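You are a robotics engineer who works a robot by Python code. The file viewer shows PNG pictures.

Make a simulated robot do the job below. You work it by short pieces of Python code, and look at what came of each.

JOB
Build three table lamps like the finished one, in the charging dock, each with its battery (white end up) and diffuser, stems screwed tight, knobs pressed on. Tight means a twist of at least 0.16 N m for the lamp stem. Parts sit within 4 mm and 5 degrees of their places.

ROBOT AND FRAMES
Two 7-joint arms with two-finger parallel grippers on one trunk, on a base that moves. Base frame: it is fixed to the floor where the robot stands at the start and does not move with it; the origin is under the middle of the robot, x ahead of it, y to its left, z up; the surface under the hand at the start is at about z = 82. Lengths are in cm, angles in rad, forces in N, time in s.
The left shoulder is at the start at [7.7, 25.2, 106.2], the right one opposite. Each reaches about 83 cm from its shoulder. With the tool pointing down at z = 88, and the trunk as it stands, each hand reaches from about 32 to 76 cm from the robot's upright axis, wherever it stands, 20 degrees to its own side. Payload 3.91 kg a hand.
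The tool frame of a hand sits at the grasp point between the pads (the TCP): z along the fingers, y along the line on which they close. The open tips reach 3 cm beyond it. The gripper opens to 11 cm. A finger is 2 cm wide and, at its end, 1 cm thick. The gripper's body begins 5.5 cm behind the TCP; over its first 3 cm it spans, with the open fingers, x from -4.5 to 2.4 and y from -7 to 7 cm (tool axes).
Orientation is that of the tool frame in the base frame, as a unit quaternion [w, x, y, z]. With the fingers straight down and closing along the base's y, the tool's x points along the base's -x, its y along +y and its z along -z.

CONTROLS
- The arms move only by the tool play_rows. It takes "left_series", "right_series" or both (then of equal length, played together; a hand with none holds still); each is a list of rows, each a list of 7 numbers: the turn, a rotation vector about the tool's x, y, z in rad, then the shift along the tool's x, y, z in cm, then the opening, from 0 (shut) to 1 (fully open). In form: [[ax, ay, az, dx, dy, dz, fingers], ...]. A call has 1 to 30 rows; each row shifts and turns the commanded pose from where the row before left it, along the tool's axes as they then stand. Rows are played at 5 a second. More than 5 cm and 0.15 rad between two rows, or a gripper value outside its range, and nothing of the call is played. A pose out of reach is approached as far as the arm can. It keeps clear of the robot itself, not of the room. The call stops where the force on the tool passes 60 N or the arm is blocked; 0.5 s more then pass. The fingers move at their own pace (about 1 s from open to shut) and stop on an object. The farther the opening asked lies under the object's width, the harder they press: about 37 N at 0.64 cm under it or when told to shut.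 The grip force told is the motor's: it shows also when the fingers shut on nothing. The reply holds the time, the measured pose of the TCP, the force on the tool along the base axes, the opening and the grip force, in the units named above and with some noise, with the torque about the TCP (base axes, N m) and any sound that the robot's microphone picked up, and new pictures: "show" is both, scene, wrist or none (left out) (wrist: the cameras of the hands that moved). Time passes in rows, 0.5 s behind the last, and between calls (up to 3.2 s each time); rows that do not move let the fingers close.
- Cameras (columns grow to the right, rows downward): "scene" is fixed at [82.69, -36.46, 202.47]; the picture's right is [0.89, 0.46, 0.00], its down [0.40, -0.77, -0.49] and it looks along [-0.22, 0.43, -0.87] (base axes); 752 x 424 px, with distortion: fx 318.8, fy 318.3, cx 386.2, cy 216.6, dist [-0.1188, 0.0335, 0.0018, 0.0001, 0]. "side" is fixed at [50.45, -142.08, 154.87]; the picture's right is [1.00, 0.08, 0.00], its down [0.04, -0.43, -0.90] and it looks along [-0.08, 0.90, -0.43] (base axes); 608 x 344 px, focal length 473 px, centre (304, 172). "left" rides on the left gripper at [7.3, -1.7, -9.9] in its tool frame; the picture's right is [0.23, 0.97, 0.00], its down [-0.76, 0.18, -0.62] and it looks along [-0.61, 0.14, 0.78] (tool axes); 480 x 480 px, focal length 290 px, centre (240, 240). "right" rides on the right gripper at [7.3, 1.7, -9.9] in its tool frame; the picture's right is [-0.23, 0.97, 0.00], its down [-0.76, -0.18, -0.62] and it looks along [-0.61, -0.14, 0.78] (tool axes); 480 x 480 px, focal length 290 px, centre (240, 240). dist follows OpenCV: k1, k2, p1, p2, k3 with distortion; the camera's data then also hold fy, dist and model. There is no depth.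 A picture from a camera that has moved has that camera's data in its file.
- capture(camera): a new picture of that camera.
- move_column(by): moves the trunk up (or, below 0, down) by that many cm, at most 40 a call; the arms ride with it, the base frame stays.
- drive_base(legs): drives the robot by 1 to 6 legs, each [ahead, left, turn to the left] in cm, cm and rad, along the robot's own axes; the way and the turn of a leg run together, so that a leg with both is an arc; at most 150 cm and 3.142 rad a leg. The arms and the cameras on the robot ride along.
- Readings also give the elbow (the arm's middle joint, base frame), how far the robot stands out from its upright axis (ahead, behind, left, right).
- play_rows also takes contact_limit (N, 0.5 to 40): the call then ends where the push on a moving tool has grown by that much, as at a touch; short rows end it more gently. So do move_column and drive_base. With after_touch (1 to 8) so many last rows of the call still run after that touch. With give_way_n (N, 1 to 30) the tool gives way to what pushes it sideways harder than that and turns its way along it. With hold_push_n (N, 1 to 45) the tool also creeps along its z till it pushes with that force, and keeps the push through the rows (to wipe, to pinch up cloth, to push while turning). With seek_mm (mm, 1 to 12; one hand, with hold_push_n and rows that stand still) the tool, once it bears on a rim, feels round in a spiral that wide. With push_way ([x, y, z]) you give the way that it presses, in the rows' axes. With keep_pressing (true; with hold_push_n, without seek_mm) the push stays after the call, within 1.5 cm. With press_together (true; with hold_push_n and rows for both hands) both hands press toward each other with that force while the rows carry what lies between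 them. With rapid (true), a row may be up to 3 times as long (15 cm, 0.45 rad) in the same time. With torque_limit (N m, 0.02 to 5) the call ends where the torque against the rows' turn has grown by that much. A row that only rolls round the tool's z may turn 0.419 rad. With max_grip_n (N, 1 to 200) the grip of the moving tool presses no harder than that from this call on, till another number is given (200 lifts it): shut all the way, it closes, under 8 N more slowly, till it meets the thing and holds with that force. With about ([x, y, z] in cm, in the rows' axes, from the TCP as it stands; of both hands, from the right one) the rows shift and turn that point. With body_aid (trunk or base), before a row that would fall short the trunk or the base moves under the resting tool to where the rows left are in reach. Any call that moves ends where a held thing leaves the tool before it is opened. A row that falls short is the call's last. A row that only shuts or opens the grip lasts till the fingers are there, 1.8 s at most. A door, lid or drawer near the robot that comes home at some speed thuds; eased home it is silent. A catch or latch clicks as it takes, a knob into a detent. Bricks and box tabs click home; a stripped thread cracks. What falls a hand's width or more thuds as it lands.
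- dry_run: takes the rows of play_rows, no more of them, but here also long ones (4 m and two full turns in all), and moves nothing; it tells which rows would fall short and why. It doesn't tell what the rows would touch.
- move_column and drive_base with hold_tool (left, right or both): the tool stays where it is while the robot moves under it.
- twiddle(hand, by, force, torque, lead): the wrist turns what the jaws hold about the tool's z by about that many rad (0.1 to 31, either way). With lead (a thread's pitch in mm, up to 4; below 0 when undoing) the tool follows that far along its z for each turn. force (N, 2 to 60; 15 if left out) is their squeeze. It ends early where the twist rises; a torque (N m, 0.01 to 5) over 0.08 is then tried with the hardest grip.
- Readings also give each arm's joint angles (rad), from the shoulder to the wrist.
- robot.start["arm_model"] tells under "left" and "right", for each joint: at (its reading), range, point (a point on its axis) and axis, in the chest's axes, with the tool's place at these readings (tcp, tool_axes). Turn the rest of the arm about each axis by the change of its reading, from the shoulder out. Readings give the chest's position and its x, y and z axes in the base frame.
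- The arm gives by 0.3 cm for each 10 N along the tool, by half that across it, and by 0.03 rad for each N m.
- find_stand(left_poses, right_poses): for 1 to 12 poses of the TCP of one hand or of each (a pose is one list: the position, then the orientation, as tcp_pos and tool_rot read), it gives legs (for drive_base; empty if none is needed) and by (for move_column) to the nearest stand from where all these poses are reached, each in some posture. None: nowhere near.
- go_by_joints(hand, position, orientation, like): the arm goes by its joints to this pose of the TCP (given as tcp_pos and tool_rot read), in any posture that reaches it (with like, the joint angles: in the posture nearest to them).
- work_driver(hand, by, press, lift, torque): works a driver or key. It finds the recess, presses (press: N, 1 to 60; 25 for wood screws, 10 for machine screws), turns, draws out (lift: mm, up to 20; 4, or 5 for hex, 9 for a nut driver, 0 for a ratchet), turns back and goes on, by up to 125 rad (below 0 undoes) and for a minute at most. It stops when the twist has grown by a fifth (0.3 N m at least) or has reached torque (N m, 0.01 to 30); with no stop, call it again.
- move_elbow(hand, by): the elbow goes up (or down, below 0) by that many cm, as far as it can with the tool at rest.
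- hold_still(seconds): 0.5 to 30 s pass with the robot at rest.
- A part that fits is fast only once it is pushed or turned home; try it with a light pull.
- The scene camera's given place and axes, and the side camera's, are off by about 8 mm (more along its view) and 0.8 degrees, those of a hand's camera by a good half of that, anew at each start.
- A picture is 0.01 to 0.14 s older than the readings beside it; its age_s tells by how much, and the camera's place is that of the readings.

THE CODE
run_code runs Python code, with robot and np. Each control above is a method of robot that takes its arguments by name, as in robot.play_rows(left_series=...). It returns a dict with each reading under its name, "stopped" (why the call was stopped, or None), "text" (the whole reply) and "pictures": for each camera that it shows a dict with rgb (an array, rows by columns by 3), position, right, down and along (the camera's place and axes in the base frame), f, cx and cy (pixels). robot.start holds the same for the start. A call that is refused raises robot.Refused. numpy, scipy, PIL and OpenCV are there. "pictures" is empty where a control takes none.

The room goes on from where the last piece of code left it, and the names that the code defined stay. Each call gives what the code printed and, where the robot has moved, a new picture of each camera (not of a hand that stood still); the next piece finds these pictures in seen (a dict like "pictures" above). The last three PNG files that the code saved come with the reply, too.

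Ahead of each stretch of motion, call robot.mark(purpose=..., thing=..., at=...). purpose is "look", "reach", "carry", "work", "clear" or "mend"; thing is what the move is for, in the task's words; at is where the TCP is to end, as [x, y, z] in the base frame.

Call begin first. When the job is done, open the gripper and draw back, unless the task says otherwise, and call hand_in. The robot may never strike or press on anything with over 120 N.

Request:
begin()

```text
The code runs in /workdir/runs/start0.
t: 0.0
left_tcp_pos: [35.33, 24.82, 109.11]
left_tool_rot: [0.0, 0.001, 1.0, 0.0]
left_wrist_force: [0.2, 0.8, -0.2]
left_ft_torque: [0.0, 0.03, 0.03]
left_gripper_width: 11.01
left_finger_force: 0.0
left_joint angles: [0.298, 2.288, 0.801, 2.169, 2.372, -1.494, 0.956]
left_elbow: [15.67, 48.76, 128.17]
right_tcp_pos: [42.58, -7.22, 115.61]
right_tool_rot: [0.0, 0.002, 1.0, 0.0]
right_wrist_force: [0.4, 0.0, 0.4]
right_ft_torque: [0.03, -0.02, -0.01]
right_gripper_width: 10.98
right_finger_force: 0.0
right_joint angles: [2.553, 0.351, -1.218, 1.625, -1.107, 2.011, -1.688]
right_elbow: [36.65, -34.01, 120.41]
trunk travel left (down, up): [-32.5, 18.9]
robot x, y, heading: [0.15, 0.36, 0.001]
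stands out: [47.5, 31.1, 56.6, 41.2]
chest position: [5.92, 0.04, 107.16]
chest axes: [[0.8457, 0.0, -0.5337], [0.0, 1.0, 0.0], [0.5337, 0.0, 0.8457]]
at 0 s; pictures: scene, right, left, side
```

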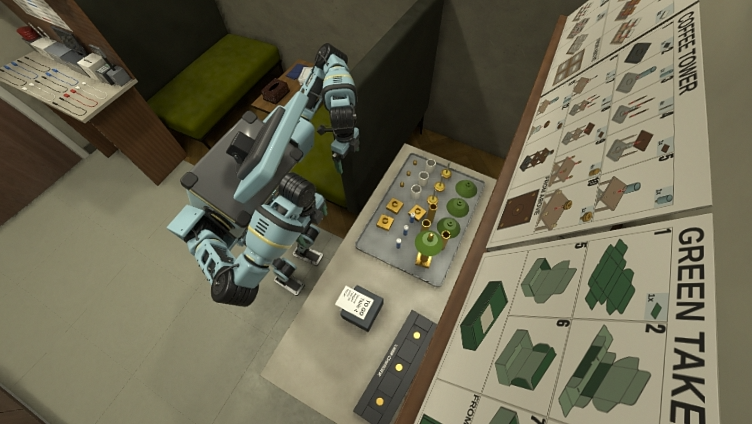

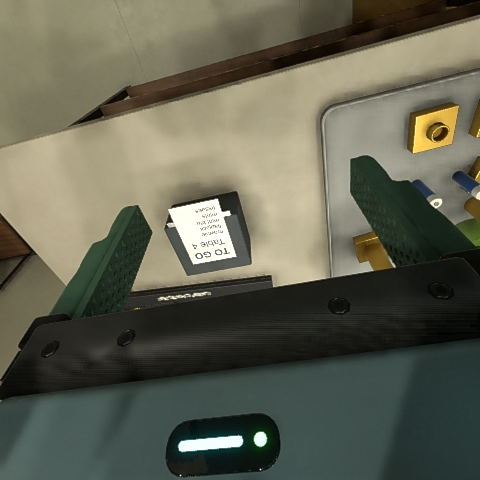

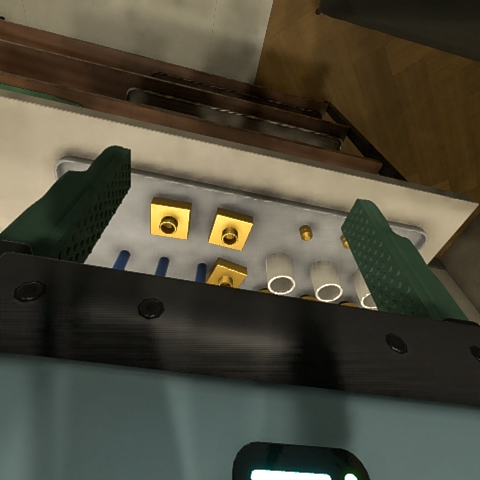

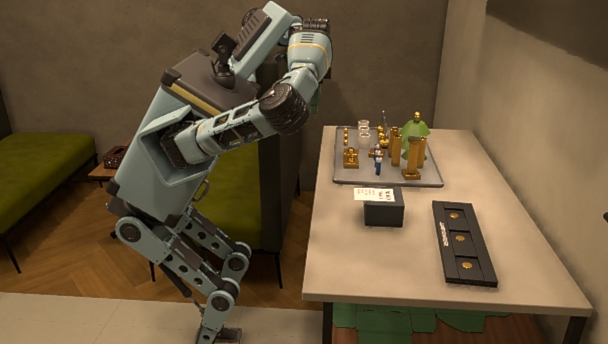

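```python
import cv2, os
from PIL import Image
print(robot.start.keys())
P=robot.start['pictures']
for k,v in P.items():
    print(k,{a:(b if a!='rgb' else b.shape) for a,b in v.items()})
def crop(rgb,box,s,name):
    x0,y0,x1,y1=box
    im=cv2.resize(rgb[y0:y1,x0:x1],None,fx=s,fy=s,interpolation=cv2.INTER_CUBIC)
    Image.fromarray(im).save(name)
crop(P['scene']['rgb'],(340,135,510,305),6,'a.png')
crop(P['side']['rgb'],(320,95,460,200),8,'b.png')
crop(P['scene']['rgb'],(320,270,470,424),6,'c.png')
print(robot.start['arm_model'])
print(os.getcwd(), os.listdir('.'))
```

```text
dict_keys(['stopped', 'text', 't', 'left_tcp_pos', 'left_tool_rot', 'left_wrist_force', 'left_ft_torque', 'left_gripper_width', 'left_finger_force', 'left_joint angles', 'left_elbow', 'right_tcp_pos', 'right_tool_rot', 'right_wrist_force', 'right_ft_torque', 'right_gripper_width', 'right_finger_force', 'right_joint angles', 'right_elbow', 'trunk travel left (down, up)', 'robot x, y, heading', 'stands out', 'chest position', 'chest axes', 'pictures', 'arm_model'])
scene {'position': array([ 82.69, -36.46, 202.47]), 'right': array([0.8869, 0.4619, 0.    ]), 'down': array([ 0.4035, -0.7748, -0.4866]), 'along': array([-0.2248,  0.4316, -0.8736]), 'f': 318.8, 'cx': 386.2, 'cy': 216.6, 'fy': 318.3, 'dist': array([-1.188e-01,  3.350e-02,  1.800e-03,  1.000e-04,  0.000e+00]), 'model': 'radial', 'age_s': 0.019, 'rgb': (424, 752, 3)}
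right {'position': array([ 35.22,  -5.47, 125.5 ]), 'right': array([2.277e-01, 9.737e-01, 5.000e-04]), 'down': array([ 0.7616, -0.1785,  0.623 ]), 'along': array([ 0.6068, -0.1415, -0.7822]), 'f': 289.5, 'cx': 240.0, 'cy': 240.0, 'age_s': 0.043, 'rgb': (480, 480, 3)}
left {'position': array([ 28.03,  23.11, 118.87]), 'right': array([-2.273e-01,  9.739e-01, -4.000e-04]), 'down': array([0.7612, 0.1779, 0.6237]), 'along': array([ 0.6074,  0.1414, -0.7816]), 'f': 289.5, 'cx': 240.0, 'cy': 240.0, 'age_s': 0.041, 'rgb': (480, 480, 3)}
side {'position': array([  50.45, -142.08,  154.87]), 'right': array([0.9964, 0.0847, 0.    ]), 'down': array([ 0.0362, -0.4254, -0.9043]), 'along': array([-0.0766,  0.901 , -0.4269]), 'f': 472.6, 'cx': 304.0, 'cy': 172.0, 'age_s': 0.017, 'rgb': (344, 608, 3)}
{'left': {'at': [0.29793, 2.28778, 0.8018, 2.16892, 2.37138, -1.49487, 0.95714], 'range': [[-1.15192, 2.96706], [-0.40143, 2.56563], [-2.56563, 2.56563], [0.03491, 2.51327], [-2.86234, 2.86234], [-2.00713, 2.00713], [-3.00197, 3.00197]], 'point': [[2.0, 18.2, 0.0], [2.0, 25.2, 0.0], [0.07, 32.73, 6.27], [-2.9, 48.87, 23.07], [2.65, 41.93, 28.24], [13.65, 24.91, 33.31], [16.59, 24.91, 28.66]], 'axis': [[0.0, -1.0, 0.0], [0.9559, 0.0, 0.2936], [0.1929, -0.7537, -0.6282], [0.8409, 0.457, -0.2901], [-0.5265, 0.8147, -0.2429], [-0.6908, -0.5766, -0.4363], [-0.534, 0.0001, 0.8455]], 'slides': [False, False, False, False, False, False, False], 'tcp': [23.79, 24.91, 17.25], 'tool_axes': [[-0.8455, -0.0008, -0.534], [-0.0006, 1.0, -0.0005], [0.534, -0.0001, -0.8455]]}, 'right': {'at': [2.55272, 0.35133, -1.21754, 1.62543, -1.10584, 2.00992, -1.68773], 'range': [[-1.15192, 2.96706], [-0.40143, 2.56563], [-2.56563, 2.56563], [0.03491, 2.51327], [-2.86234, 2.86234], [-2.00713, 2.00713], [-3.00197, 3.00197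]], 'point': [[2.0, -18.2, 0.0], [2.0, -25.2, 0.0], [7.21, -28.64, 7.8], [19.03, -34.01, 27.37], [19.23, -26.07, 33.88], [16.38, -7.3, 42.6], [19.31, -7.3, 37.95]], 'axis': [[0.0, -1.0, 0.0], [0.8316, 0.0, -0.5554], [0.5215, -0.3442, 0.7808], [-0.8464, -0.3249, 0.422], [-0.1367, 0.8984, 0.4175], [-0.8396, 0.1186, -0.53], [0.5339, 0.0008, -0.8456]], 'slides': [False, False, False, False, False, False, False], 'tcp': [26.52, -7.29, 26.54], 'tool_axes': [[-0.8456, 0.0019, -0.5339], [0.0012, 1.0, 0.0017], [0.5339, 0.0008, -0.8456]]}}
/workdir/runs/start0 ['now.json', '.link', '.new', 'a.png', '.mark', 'c.png', '.shown', 'printed.txt', 'pics', 'b.png']
at 0 s; pictures: a.png, b.png, c.png
```

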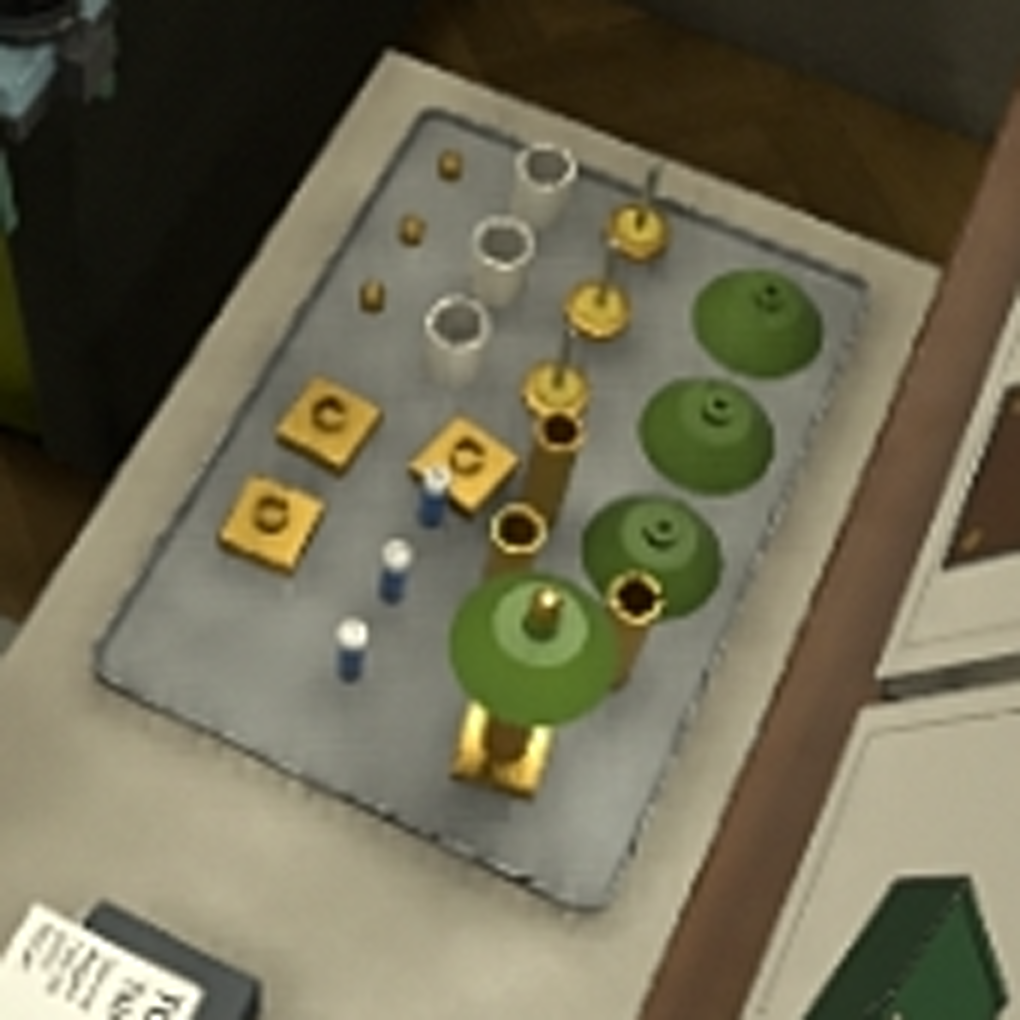

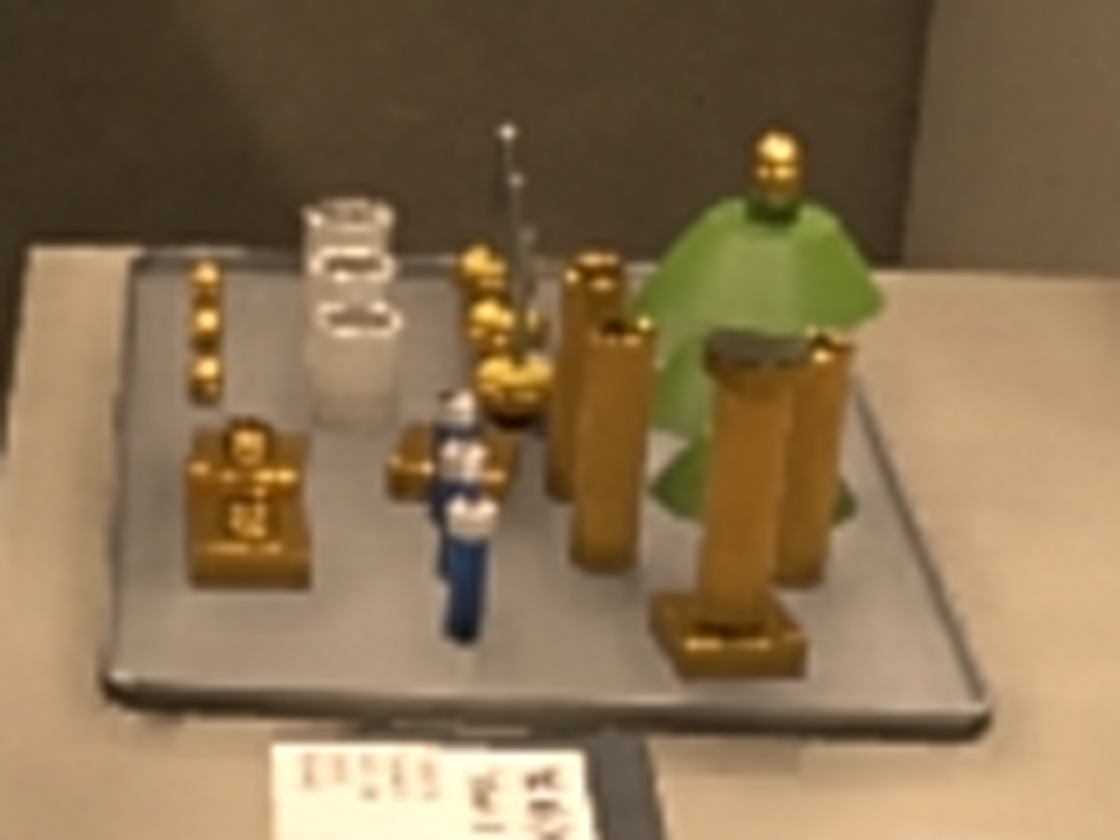

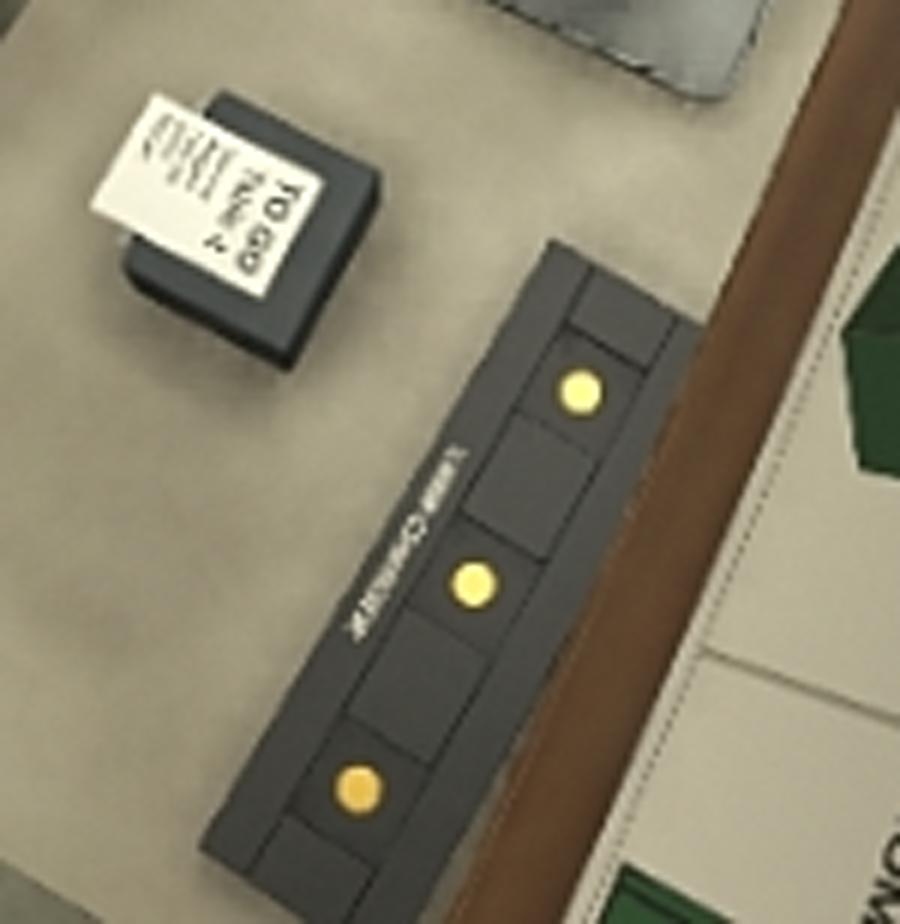

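```python
import time
def avg(cam,n=8):
    ims=[];
    for i in range(n):
        r=robot.capture(camera=cam)
        p=r['pictures'][cam]
        ims.append(p['rgb'].astype(np.float32))
    q=dict(p); q['rgb']=np.clip(np.mean(ims,0)+.5,0,255).astype(np.uint8); q['std']=np.std(ims,0).mean()
    return q
t0=time.time()
A={c:avg(c) for c in ['scene','side','left','right']}
print(time.time()-t0,{c:A[c]['std'] for c in A})
r=robot.capture(camera='side'); print(r['text'])
def crop(rgb,box,s,name=None,gamma=1.0):
    x0,y0,x1,y1=box
    im=cv2.resize(rgb[y0:y1,x0:x1],None,fx=s,fy=s,interpolation=cv2.INTER_LANCZOS4)
    if gamma!=1: im=(255*(im/255.)**gamma).astype(np.uint8)
    if name: Image.fromarray(im).save(name)
    return im
crop(A['side']['rgb'],(335,100,445,190),10,'a.png')
crop(A['left']['rgb'],(100,180,400,320),4,'b.png')
crop(A['right']['rgb'],(320,80,480,280),5,'c.png')
```

```text
18.701900243759155 {'scene': np.float32(0.72233), 'side': np.float32(0.70230156), 'left': np.float32(4.6663265), 'right': np.float32(3.079734)}
taken
at 0 s; pictures: a.png, b.png, c.png
```

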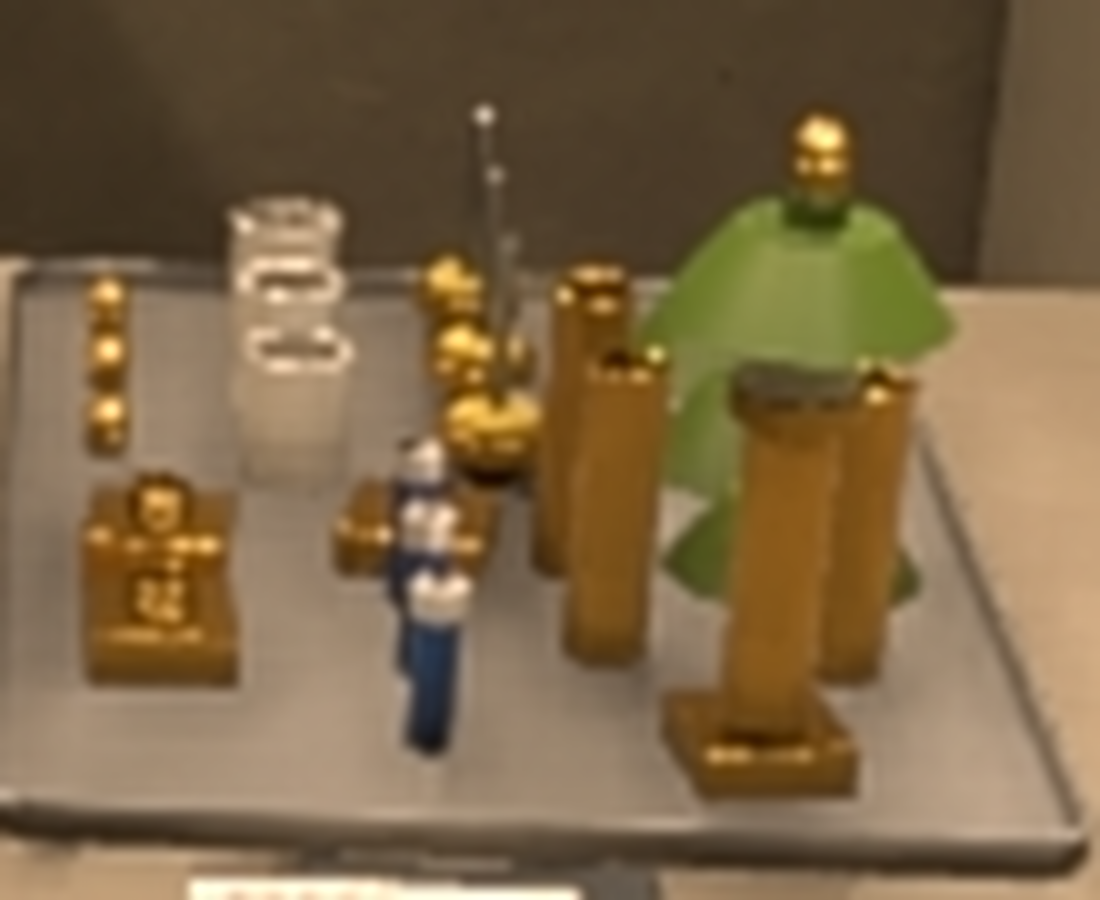

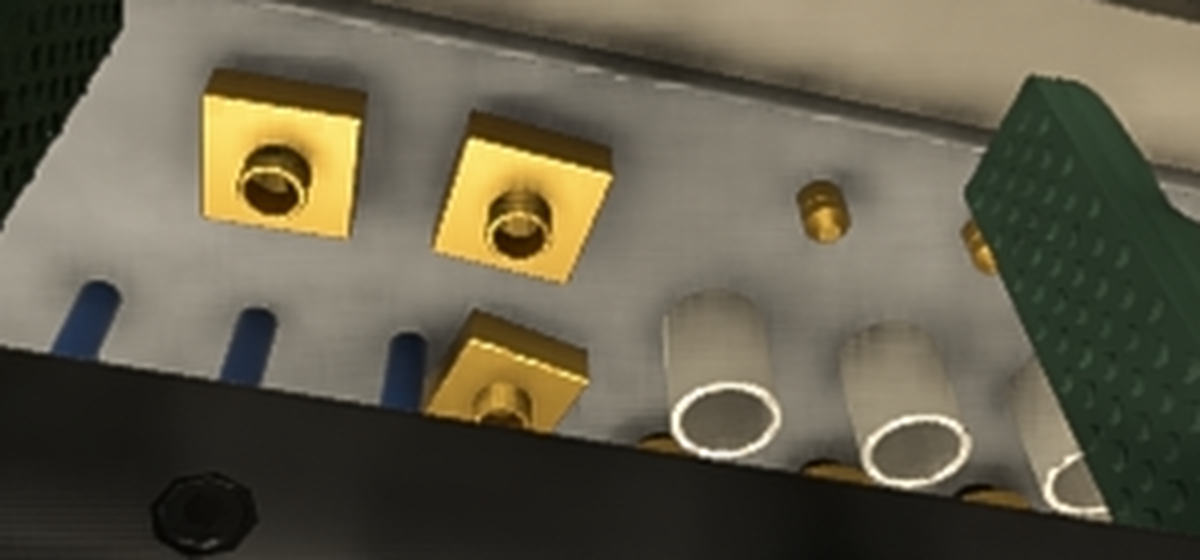

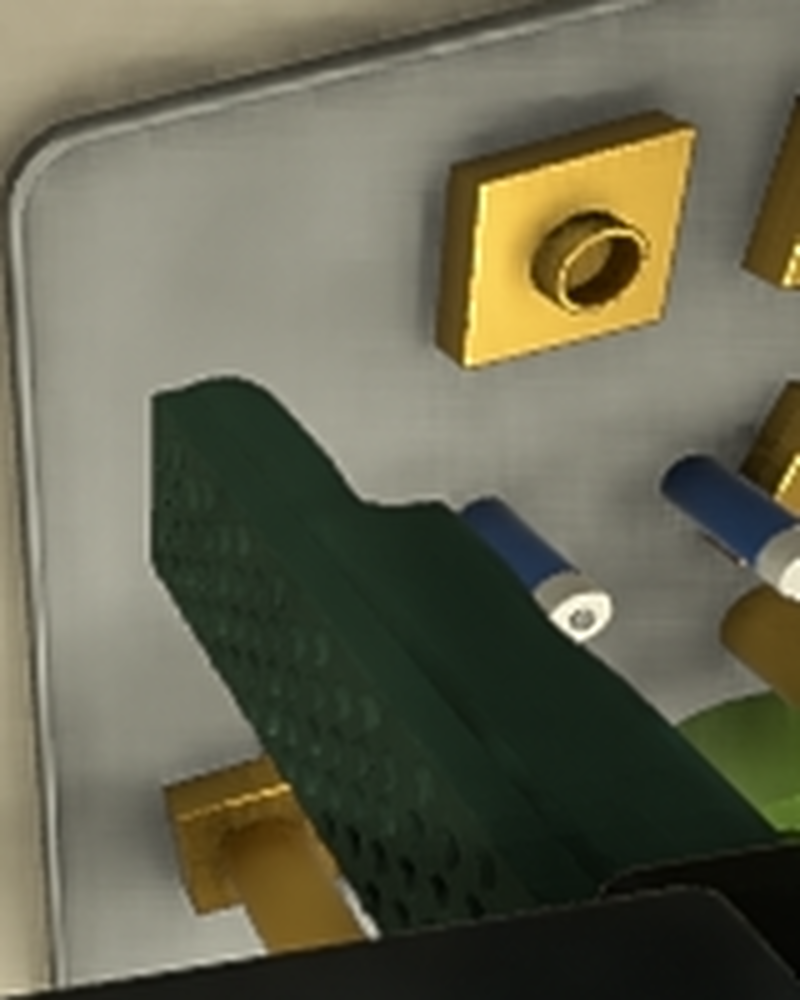

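```python
from scipy.spatial.transform import Rotation as Rot
from scipy.optimize import least_squares
np.set_printoptions(precision=2,suppress=True,linewidth=160)
def camR(c):
    R=np.array([c['right'],c['down'],c['along']],float).T
    u,s,vt=np.linalg.svd(R); return u@vt
def proj(c,X):
    X=np.atleast_2d(np.asarray(X,float)); p=(X-c['position'])@camR(c)
    x=p[:,0]/p[:,2]; y=p[:,1]/p[:,2]
    if 'dist' in c:
        k1,k2,p1,p2,k3=c['dist']; r2=x*x+y*y; k=1+k1*r2+k2*r2**2+k3*r2**3
        x,y=x*k+2*p1*x*y+p2*(r2+2*x*x), y*k+p1*(r2+2*y*y)+2*p2*x*y
    return np.stack([c['f']*x+c['cx'],c.get('fy',c['f'])*y+c['cy']],1)
def ray(c,uv):
    xd=(uv[0]-c['cx'])/c['f']; yd=(uv[1]-c['cy'])/c.get('fy',c['f']); x,y=xd,yd
    if 'dist' in c:
        k1,k2,p1,p2,k3=c['dist']
        for i in range(30):
            r2=x*x+y*y; k=1+k1*r2+k2*r2**2+k3*r2**3
            x,y=(xd-2*p1*x*y-p2*(r2+2*x*x))/k,(yd-p1*(r2+2*y*y)-2*p2*x*y)/k
    d=camR(c)@np.array([x,y,1.]); return d/np.linalg.norm(d)
def onz(c,uv,z):
    d=ray(c,uv); return c['position']+d*(z-c['position'][2])/d[2]
def tri(obs):
    M=np.zeros((3,3));b=np.zeros(3)
    for c,uv in obs:
        d=ray(c,uv); Pm=np.eye(3)-np.outer(d,d); w=1/1.; M+=Pm; b+=Pm@c['position']
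    X=np.linalg.solve(M,b)
    return X,[ (proj(c,X)[0]-uv).round(1) for c,uv in obs]
S=lambda U,V:np.array([340+U/6,135+V/6])
D=lambda U,V:np.array([335+U/10,100+V/10])
L=lambda U,V:np.array([100+U/4,180+V/4])
Rr=lambda U,V:np.array([320+U/5,80+V/5])
sc,sd,lc,rc=A['scene'],A['side'],A['left'],A['right']
obs={
'base1 boss':[(sc,S(270,513)),(lc,L(272,190)),(rc,Rr(601,270))],
'base2 boss':[(sc,S(329,412)),(lc,L(519,235))],
'b1 c':[(lc,L(203,95)),(rc,Rr(480,184))],
'b1 c2':[(lc,L(364,117)),(rc,Rr(694,128))],
'b1 c3':[(lc,L(350,238)),(rc,Rr(662,321))],
'b1 c4':[(lc,L(203,216)),(rc,Rr(466,367))],
'bat1':[(sc,S(352,632)),(sd,D(440,585)),(rc,Rr(583,615))],
'bat2':[(sc,S(397,553)),(sd,D(430,513))],
'bat3':[(sc,S(436,479)),(sd,D(422,450))],
'dif1':[(sc,S(457,322)),(sd,D(299,349)),(lc,L(726,420))],
'dif2':[(sc,S(503,242)),(sd,D(291,280)),(lc,L(916,451))],
'dif3':[(sc,S(546,167)),(sd,D(287,217))],
'knob1':[(sc,S(372,294)),(sd,D(107,420)),(lc,L(824,212))],
'knob2':[(sc,S(412,229)),(sd,D(107,358))],
'knob3':[(sc,S(450,164)),(sd,D(107,300))],
'rod1':[(sc,S(570,335)),(sd,D(510,241))],
'rod2':[(sc,S(612,243)),(sd,D(495,175))],
'rod3':[(sc,S(655,168)),(sd,D(484,115))],
'stemA':[(sc,S(517,528)),(sd,D(626,362))],
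'stemB':[(sc,S(560,430)),(sd,D(594,283))],
'stemC':[(sc,S(635,597)),(sd,D(876,378))],
'finknob':[(sc,S(547,598)),(sd,D(822,118))],
}
for k,o in obs.items(): print(k,*tri(o))
C=lambda U,V:np.array([320+U/6,270+V/6])
for uv,uv2 in [(C(580,391),(454.5,215.5)),(C(473,584),(460,238)),(C(358,789),(467,265))]:
    print(*tri([(sc,uv),(sd,np.array(uv2))]))
crop(A['side']['rgb'],(350,175,520,300),7,'a.png',0.7)
crop(A['scene']['rgb'],(370,140,490,290),8,'b.png',0.8)
```

```text
base1 boss [53.65 18.48 86.32] [array([0.3, 1.5]), array([-2. ,  0.9]), array([ 6.9, -4.3])]
base2 boss [53.21 27.68 86.82] [array([-0.4,  0.4]), array([1.4, 1.2])]
b1 c [52.09 15.66 83.43] [array([0.1, 0.4]), array([-0.2, -0.3])]
b1 c2 [52.01 21.34 83.02] [array([0.1, 0.5]), array([-0.3, -0.5])]
b1 c3 [57.48 21.51 83.3 ] [array([0. , 0.2]), array([-0.1, -0.1])]
b1 c4 [57.47 15.9  83.59] [array([0. , 0.3]), array([-0.2, -0.3])]
bat1 [63.23 15.11 87.76] [array([ 4. , -3.6]), array([-2.3, -2.5]), array([-21.3,  -1.9])]
bat2 [63.3  19.23 88.11] [array([1.2, 1. ]), array([-1.6, -0.6])]
bat3 [63.27 25.61 88.06] [array([1.3, 1.2]), array([-1.8, -0.7])]
dif1 [59.18 37.44 87.93] [array([0.8, 2.5]), array([-1.3, -1.6]), array([ 2.7, -0.3])]
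dif2 [59.18 45.48 87.93] [array([0.7, 2.4]), array([-1.1, -1.5]), array([ 3.1, -0.2])]
dif3 [59.02 54.9  87.12] [array([1.4, 1.2]), array([-1.8, -0.7])]
knob1 [51.6  39.41 83.8 ] [array([0.8, 2.5]), array([-1.4, -1.4]), array([3.3, 0.2])]
knob2 [51.4  47.56 83.13] [array([1.4, 1.2]), array([-1.8, -0.8])]
knob3 [51.34 54.76 83.13] [array([1.4, 1.2]), array([-1.8, -0.8])]
rod1 [67.25 38.2  92.04] [array([1.2, 1. ]), array([-1.5, -0.5])]
rod2 [67.04 46.89 91.95] [array([1.5, 1.3]), array([-2. , -0.7])]
rod3 [67.18 54.76 91.98] [array([1.4, 1.2]), array([-1.8, -0.7])]
stemA [70.25 22.01 93.14] [array([1.2, 1. ]), array([-1.6, -0.5])]
stemB [69.79 30.05 93.28] [array([1.1, 1. ]), array([-1.5, -0.5])]
stemC [79.02 20.89 93.22] [array([1.3, 1.1]), array([-1.8, -0.5])]
finknob [ 74.9   12.01 105.74] [array([1. , 0.8]), array([-1.2, -0.3])]
[ 84.68 -15.78  82.47] [array([0.9, 0.8]), array([-1.5, -0.3])]
[ 83.74 -28.5   82.68] [array([0.7, 0.7]), array([-1.2, -0.2])]
[ 82.87 -41.14  82.8 ] [array([0.5, 0.6]), array([-1.1, -0.2])]
at 0 s; pictures: a.png, b.png
```

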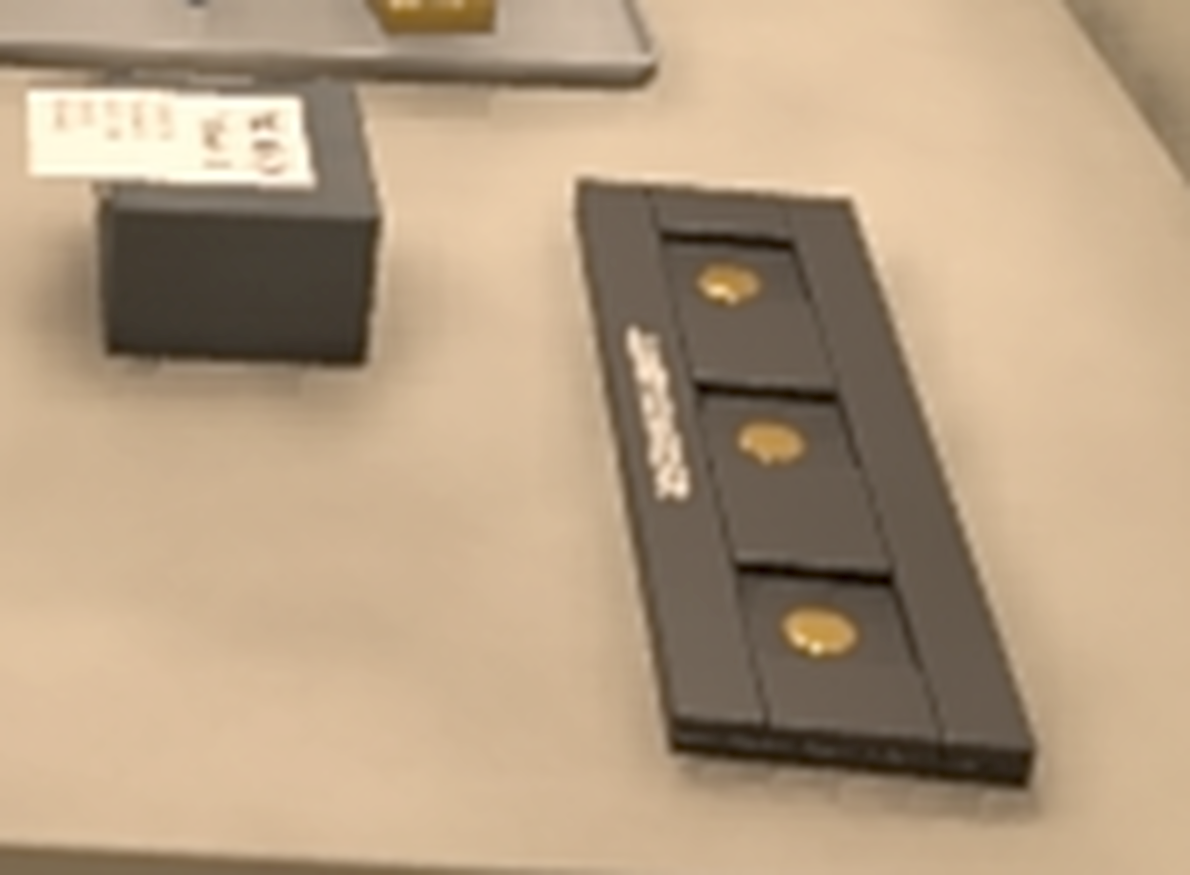

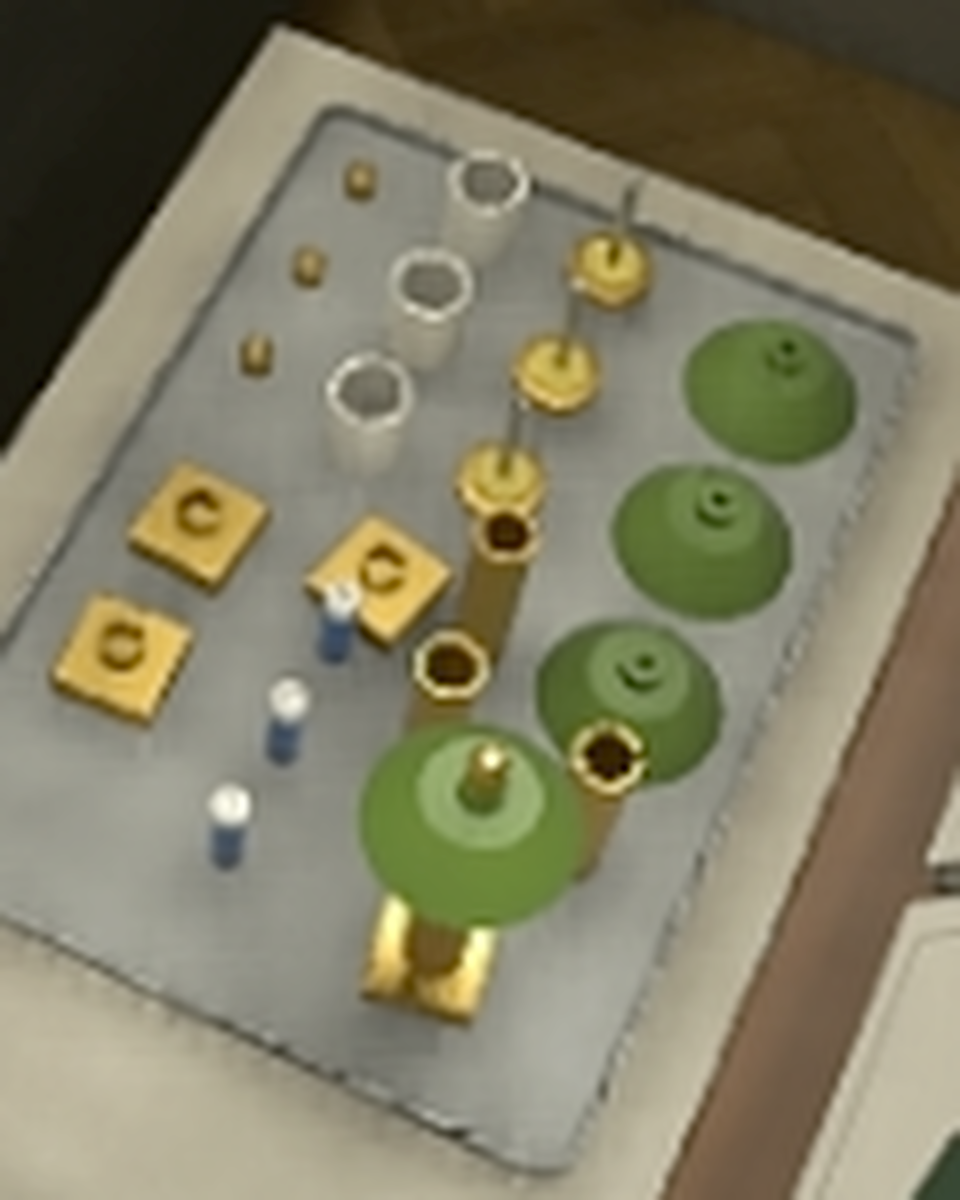

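```python
crop(A['side']['rgb'],(0,0,608,344),2.5,'a.png',0.6)
crop(A['scene']['rgb'],(0,0,752,424),2,'b.png',0.6)
q=[0,0,1,0]
for name,kw in dict(
 Rdock=dict(right_poses=[[84.7,-16,85]+q,[83,-41,85]+q,[83,-41,108]+q,[84.7,-16,108]+q]),
 Rdocknear=dict(right_poses=[[83,-41,85]+q,[83,-41,108]+q,[54,18,85]+q,[54,28,85]+q,[70,30,92]+q,[79,21,92]+q,[79,21,108]+q]),
 Ldock=dict(left_poses=[[84.7,-16,105]+q,[78,55,88]+q,[51,55,85]+q]),
 Lall=dict(left_poses=[[83,-41,105]+q,[78,55,88]+q,[51,55,85]+q]),
 Rall=dict(right_poses=[[83,-41,105]+q,[78,55,88]+q,[51,55,85]+q]),
 ).items():
    try:
        r=robot.find_stand(**kw); print(name,r['text'])
    except Exception as e: print(name,'ERR',e)
print([m for m in dir(robot) if not m.startswith('_')])
```

```text
Rdock legs: [[15.0, -15.0, 0.0], [0.0, 0.0, 1.047]]
by: 0.0
Rdocknear legs: [[15.0, -7.5, 0.0], [0.0, 0.0, 1.047]]
by: 0.0
Ldock legs: [[15.0, 7.5, 0.0], [0.0, 0.0, -1.047]]
by: 0.0
Lall legs: None
by: None
Rall legs: None
by: None
['Refused', 'start']
at 0 s; pictures: scene, side, a.png, b.png
```

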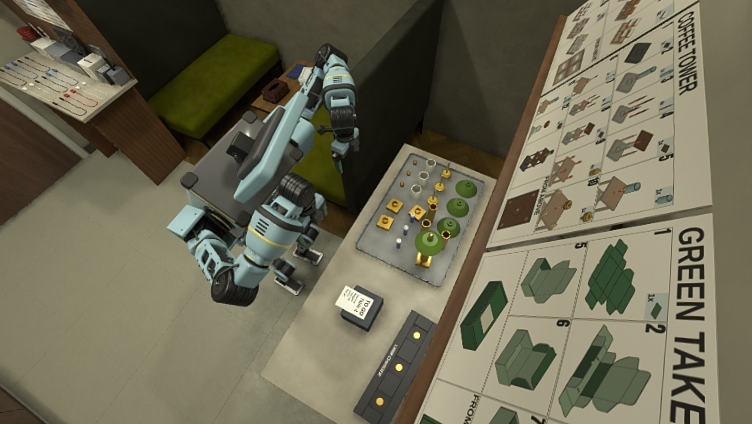

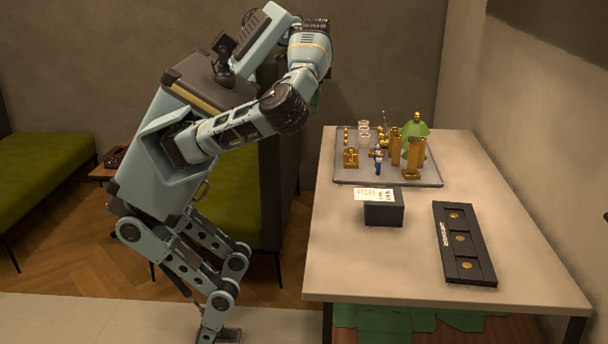

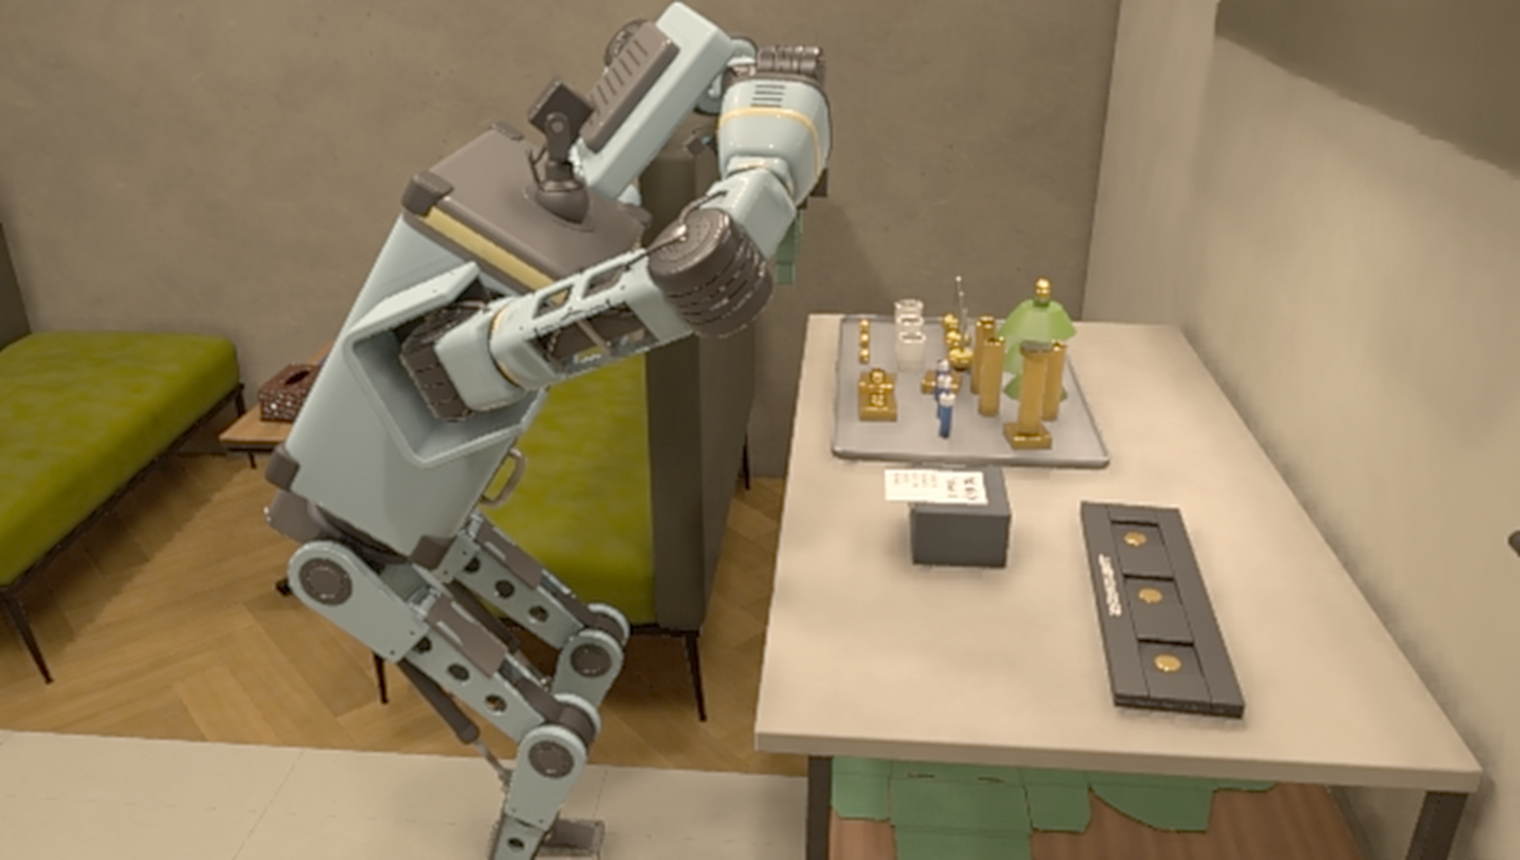

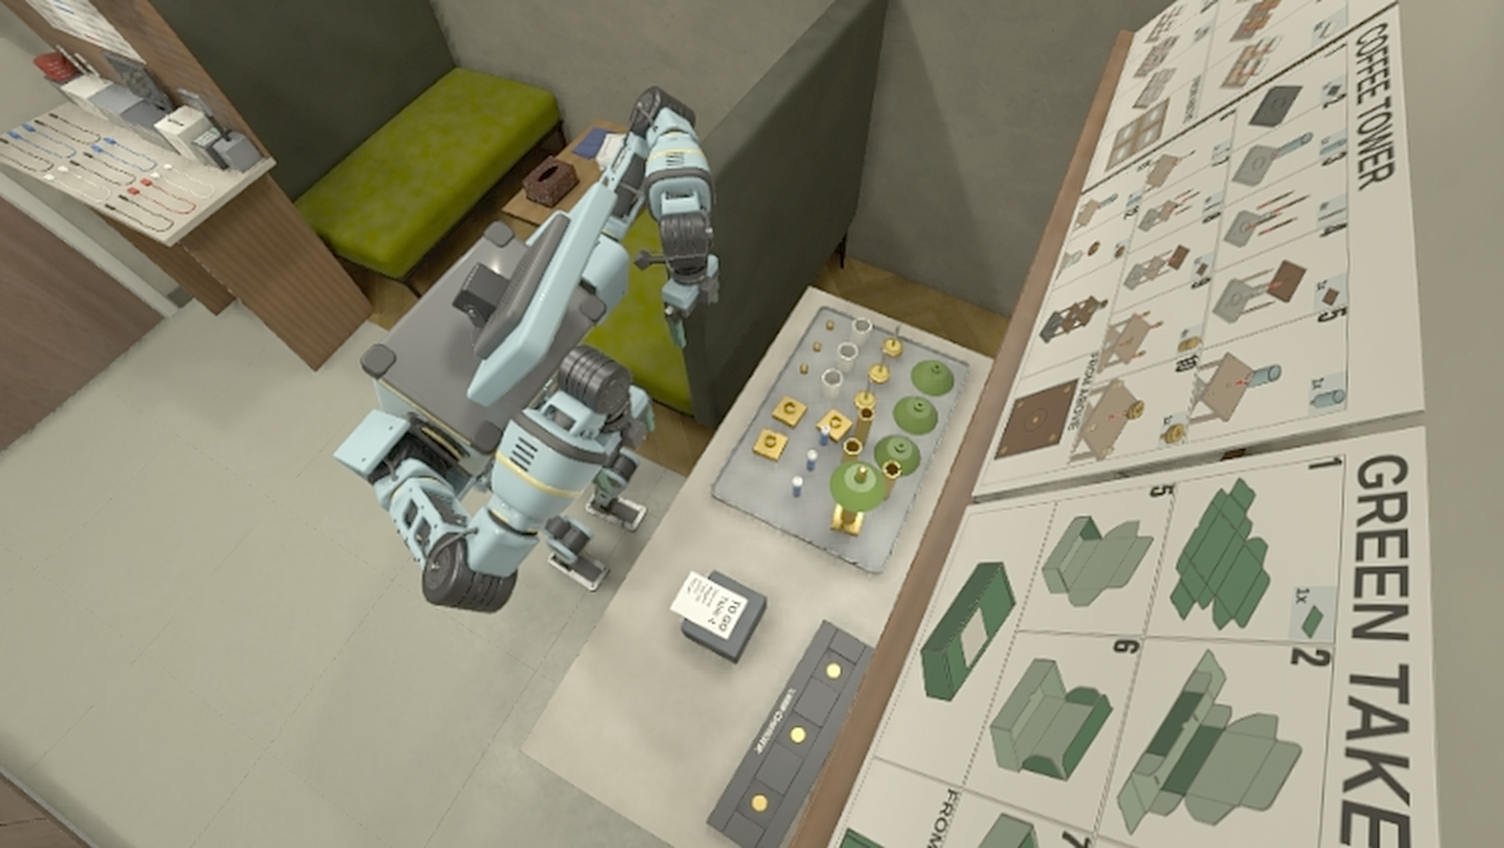

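```python
S8=lambda U,V:np.array([370+U/8,140+V/8])
D7=lambda U,V:np.array([350+U/7,175+V/7])
Sf=lambda U,V:np.array([U/2,V/2]); Df=lambda U,V:np.array([U/2.5,V/2.5])
O={
'b1boss':dict(sc=S8(121,645),lc=L(272,191),rc=Rr(601,270)),
'b2boss':dict(sc=S8(200,509),lc=L(519,235)),
'b1c1':dict(lc=L(203,95),rc=Rr(480,184),sc=S8(52,680),sd=D(90,640)),
'b1c2':dict(lc=L(364,117),rc=Rr(694,128),sc=S8(104,591)),
'b1c3':dict(lc=L(350,238),rc=Rr(662,321),sc=S8(193,622)),
'b1c4':dict(lc=L(203,216),rc=Rr(466,367),sc=S8(145,712),sd=D(237,640)),
'b2c1':dict(lc=L(466,136),sc=S8(127,537)),
'b2c2':dict(lc=L(612,172),sc=S8(187,459)),
'b2c3':dict(lc=L(566,283),sc=S8(271,503)),
'b2c4':dict(lc=L(433,247),sc=S8(214,581)),
'b3c1':dict(lc=L(467,335),sc=S8(305,580)),
'b3c2':dict(lc=L(588,379),sc=S8(374,512)),
'bat1':dict(sc=S8(230,803),sd=D(440,585),rc=Rr(583,615)),
'bat2':dict(sc=S8(289,697),sd=D(430,513)),
'bat3':dict(sc=S8(342,598),sd=D(422,450)),
'dif1':dict(sc=S8(370,389),sd=D(299,349),lc=L(726,420)),
'dif2':dict(sc=S8(431,283),sd=D(291,280),lc=L(916,451)),
'dif3':dict(sc=S8(488,182),sd=D(287,217)),
'knob1':dict(sc=S8(257,353),sd=D(107,425),lc=L(824,212)),
'knob2':dict(sc=S8(310,266),sd=D(107,362)),
'knob3':dict(sc=S8(360,178),sd=D(107,303)),
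'rod1':dict(sc=S8(520,405),sd=D(510,241)),
'rod2':dict(sc=S8(578,284),sd=D(495,175)),
'rod3':dict(sc=S8(636,185),sd=D(484,115)),
'stemA':dict(sc=S8(450,664),sd=D(626,362)),
'stemB':dict(sc=S8(506,533),sd=D(594,283)),
'stemC':dict(sc=S8(607,757),sd=D(876,378)),
'finknob':dict(sc=S8(490,757),sd=D(822,118)),
'p1':dict(sc=C(580,391),sd=D7(729,284)),
'p2':dict(sc=C(473,584),sd=D7(771,441)),
'p3':dict(sc=C(358,789),sd=D7(820,631)),
'dockc1':dict(sc=C(552,240),sd=D7(578,181)),
'dockc2':dict(sc=C(200,848),sd=D7(672,716)),
'tabc1':dict(sc=Sf(524,750),sd=Df(756,735)),
'tabc2':dict(sc=S8(278,26),sd=Df(808,315),lc=np.array([479,203.])),
'prc1':dict(sc=C(290,355),sd=D7(380,214),rc=np.array([186.,275])),
}
cams=dict(sc=sc,sd=sd,lc=lc,rc=rc)
def pert(c,p):
    d=dict(c); R=Rot.from_rotvec(p[3:]).as_matrix()@camR(c)
    d['position']=c['position']+p[:3]; d['right'],d['down'],d['along']=R.T; return d
names=list(O); X0=np.array([tri([(cams[k],v) for k,v in O[n].items()])[0] for n in names])
sig=dict(sc=(0.6,0.009),sd=(0.6,0.009),lc=(0.3,0.005),rc=(0.3,0.005))
def res(x):
    r=[];cs={}
    for i,k in enumerate(cams):
        p=x[6*i:6*i+6]; cs[k]=pert(cams[k],p); r+=list(p[:3]/sig[k][0])+list(p[3:]/sig[k][1])
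    X=x[24:].reshape(-1,3)
    for n,Xi in zip(names,X):
        for k,v in O[n].items(): r+=list((proj(cs[k],Xi)[0]-v)/0.4)
    return np.array(r)
s=least_squares(res,np.r_[np.zeros(24),X0.ravel()],loss='soft_l1')
CS={k:pert(cams[k],s.x[6*i:6*i+6]) for i,k in enumerate(cams)}
print(s.x[:24].reshape(4,6)*[1,1,1,57.3,57.3,57.3])
XX=dict(zip(names,s.x[24:].reshape(-1,3)))
for n in names: print(n,XX[n],{k:(proj(CS[k],XX[n])[0]-v).round(1) for k,v in O[n].items()})
print('partition foot',tri([(CS['sc'],Sf(712,428)),(CS['sd'],Df(701,630))]))
print('partition top',onz(CS['sc'],Sf(700,150),115))
print('knee R',tri([(CS['sc'],Sf(570,540)),(CS['sd'],Df(580,725))]))
print('toe R',onz(CS['sc'],Sf(605,578),0),onz(CS['sc'],Sf(643,518),0))
```

```text
[[-0.13  0.29 -0.58 -0.58 -0.38 -0.5 ]
 [ 0.21 -0.54 -0.22  0.12 -0.06  0.01]
 [ 0.06 -0.03  0.05 -0.04 -0.03 -0.08]
 [-0.08  0.07  0.12 -0.03  0.07  0.1 ]]
b1boss [54.47 18.49 85.19] {'sc': array([ 0.2, -0.3]), 'lc': array([-0., -0.]), 'rc': array([-0.,  0.])}
b2boss [54.48 27.59 85.13] {'sc': array([ 0.1, -0.1]), 'lc': array([-0., -0.])}
b1c1 [51.88 15.62 83.81] {'lc': array([-0.1, -0. ]), 'rc': array([0. , 0.1]), 'sc': array([ 0.1, -0.2]), 'sd': array([-0.2,  0.2])}
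b1c2 [51.79 21.27 83.42] {'lc': array([0.1, 0.2]), 'rc': array([ 0. , -0.1]), 'sc': array([-0.3,  0.7])}
b1c3 [57.16 21.4  83.75] {'lc': array([-0.1, -0.2]), 'rc': array([0.2, 0.1]), 'sc': array([0.1, 1.2])}
b1c4 [57.19 15.86 83.99] {'lc': array([-0., -0.]), 'rc': array([0.1, 0. ]), 'sc': array([0.2, 0.3]), 'sd': array([-0.2,  0. ])}
b2c1 [51.47 24.96 83.82] {'lc': array([-0., -0.]), 'sc': array([ 0.1, -0.1])}
b2c2 [52.01 30.59 83.55] {'lc': array([0.1, 0.1]), 'sc': array([-0.4,  0.5])}
b2c3 [57.4  30.09 83.93] {'lc': array([0.1, 0.1]), 'sc': array([-0.2,  0.3])}
b2c4 [56.81 24.62 83.87] {'lc': array([-0., -0.]), 'sc': array([ 0.1, -0.1])}
b3c1 [61.07 26.74 83.94] {'lc': array([0., 0.]), 'sc': array([-0.1,  0.1])}
b3c2 [62.57 32.28 83.8 ] {'lc': array([0.1, 0. ]), 'sc': array([-0.1,  0.2])}
bat1 [64.59 18.73 87.2 ] {'sc': array([  9.3, -12.8]), 'sd': array([ 0.1, -5. ]), 'rc': array([-0.4, -0.2])}
bat2 [64.05 18.   88.38] {'sc': array([0.1, 0.1]), 'sd': array([-0.1, -0. ])}
bat3 [64.08 24.34 88.33] {'sc': array([0.1, 0.1]), 'sd': array([-0.2, -0.1])}
dif1 [59.95 37.18 87.47] {'sc': array([0.2, 0.1]), 'sd': array([-0.1, -0.2]), 'lc': array([-0. , -0.1])}
dif2 [59.94 45.26 87.47] {'sc': array([ 0.1, -0.3]), 'sd': array([ 0.1, -0.1]), 'lc': array([-0.1, -0.1])}
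dif3 [59.99 53.05 87.5 ] {'sc': array([-0., -0.]), 'sd': array([0.1, 0. ])}
knob1 [52.35 39.22 83.01] {'sc': array([-0. ,  0.2]), 'sd': array([-0.3,  0.1]), 'lc': array([0. , 0.1])}
knob2 [52.43 46.05 83.21] {'sc': array([-0., -0.]), 'sd': array([0., 0.])}
knob3 [52.38 53.13 83.29] {'sc': array([-0., -0.]), 'sd': array([0., 0.])}
rod1 [68.04 36.68 92.38] {'sc': array([-0.1, -0.1]), 'sd': array([0.1, 0. ])}
rod2 [67.93 45.19 92.3 ] {'sc': array([0.1, 0.1]), 'sd': array([-0.1, -0. ])}
rod3 [68.13 52.82 92.38] {'sc': array([-0.2, -0.1]), 'sd': array([0.2, 0.1])}
stemA [70.96 20.71 93.44] {'sc': array([-0., -0.]), 'sd': array([0., 0.])}
stemB [70.51 28.56 93.63] {'sc': array([-0.1, -0.1]), 'sd': array([0.1, 0. ])}
stemC [79.65 19.45 93.62] {'sc': array([0.1, 0.1]), 'sd': array([-0.2, -0. ])}
finknob [ 75.49  10.92 105.95] {'sc': array([-0.1, -0.1]), 'sd': array([0.2, 0. ])}
p1 [ 85.11 -16.76  82.78] {'sc': array([0., 0.]), 'sd': array([-0., -0.])}
p2 [ 84.19 -29.39  82.99] {'sc': array([0.1, 0.1]), 'sd': array([-0.1, -0. ])}
p3 [ 83.28 -41.95  83.03] {'sc': array([0.1, 0.1]), 'sd': array([-0.1, -0. ])}
dockc1 [79.81 -9.52 83.59] {'sc': array([0., 0.]), 'sd': array([-0., -0.])}
dockc2 [ 76.86 -48.46  83.84] {'sc': array([-0.2, -0.2]), 'sd': array([0.2, 0. ])}
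tabc1 [ 42.83 -54.09  81.03] {'sc': array([-0., -0.]), 'sd': array([0., 0.])}
tabc2 [42.23 63.28 81.3 ] {'sc': array([-0.3, -0.3]), 'sd': array([0.4, 0.1]), 'lc': array([-0., -0.])}
prc1 [ 69.19 -23.25  88.94] {'sc': array([-0.2, -0.8]), 'sd': array([0.2, 0.3]), 'rc': array([-0. ,  0.1])}
partition foot (array([22.99, 41.3 , 26.37]), [array([1.3, 1.1]), array([-2.1, -1. ])])
partition top [ 16.65  59.68 115.  ]
knee R (array([ 13.64, -12.93,  47.25]), [array([1.4, 1.1]), array([-2.3, -1.1])])
toe R [  9.07 -10.97   0.  ] [ 9.03 12.42  0.  ]
at 0 s; pictures: none, as the robot has not moved
```

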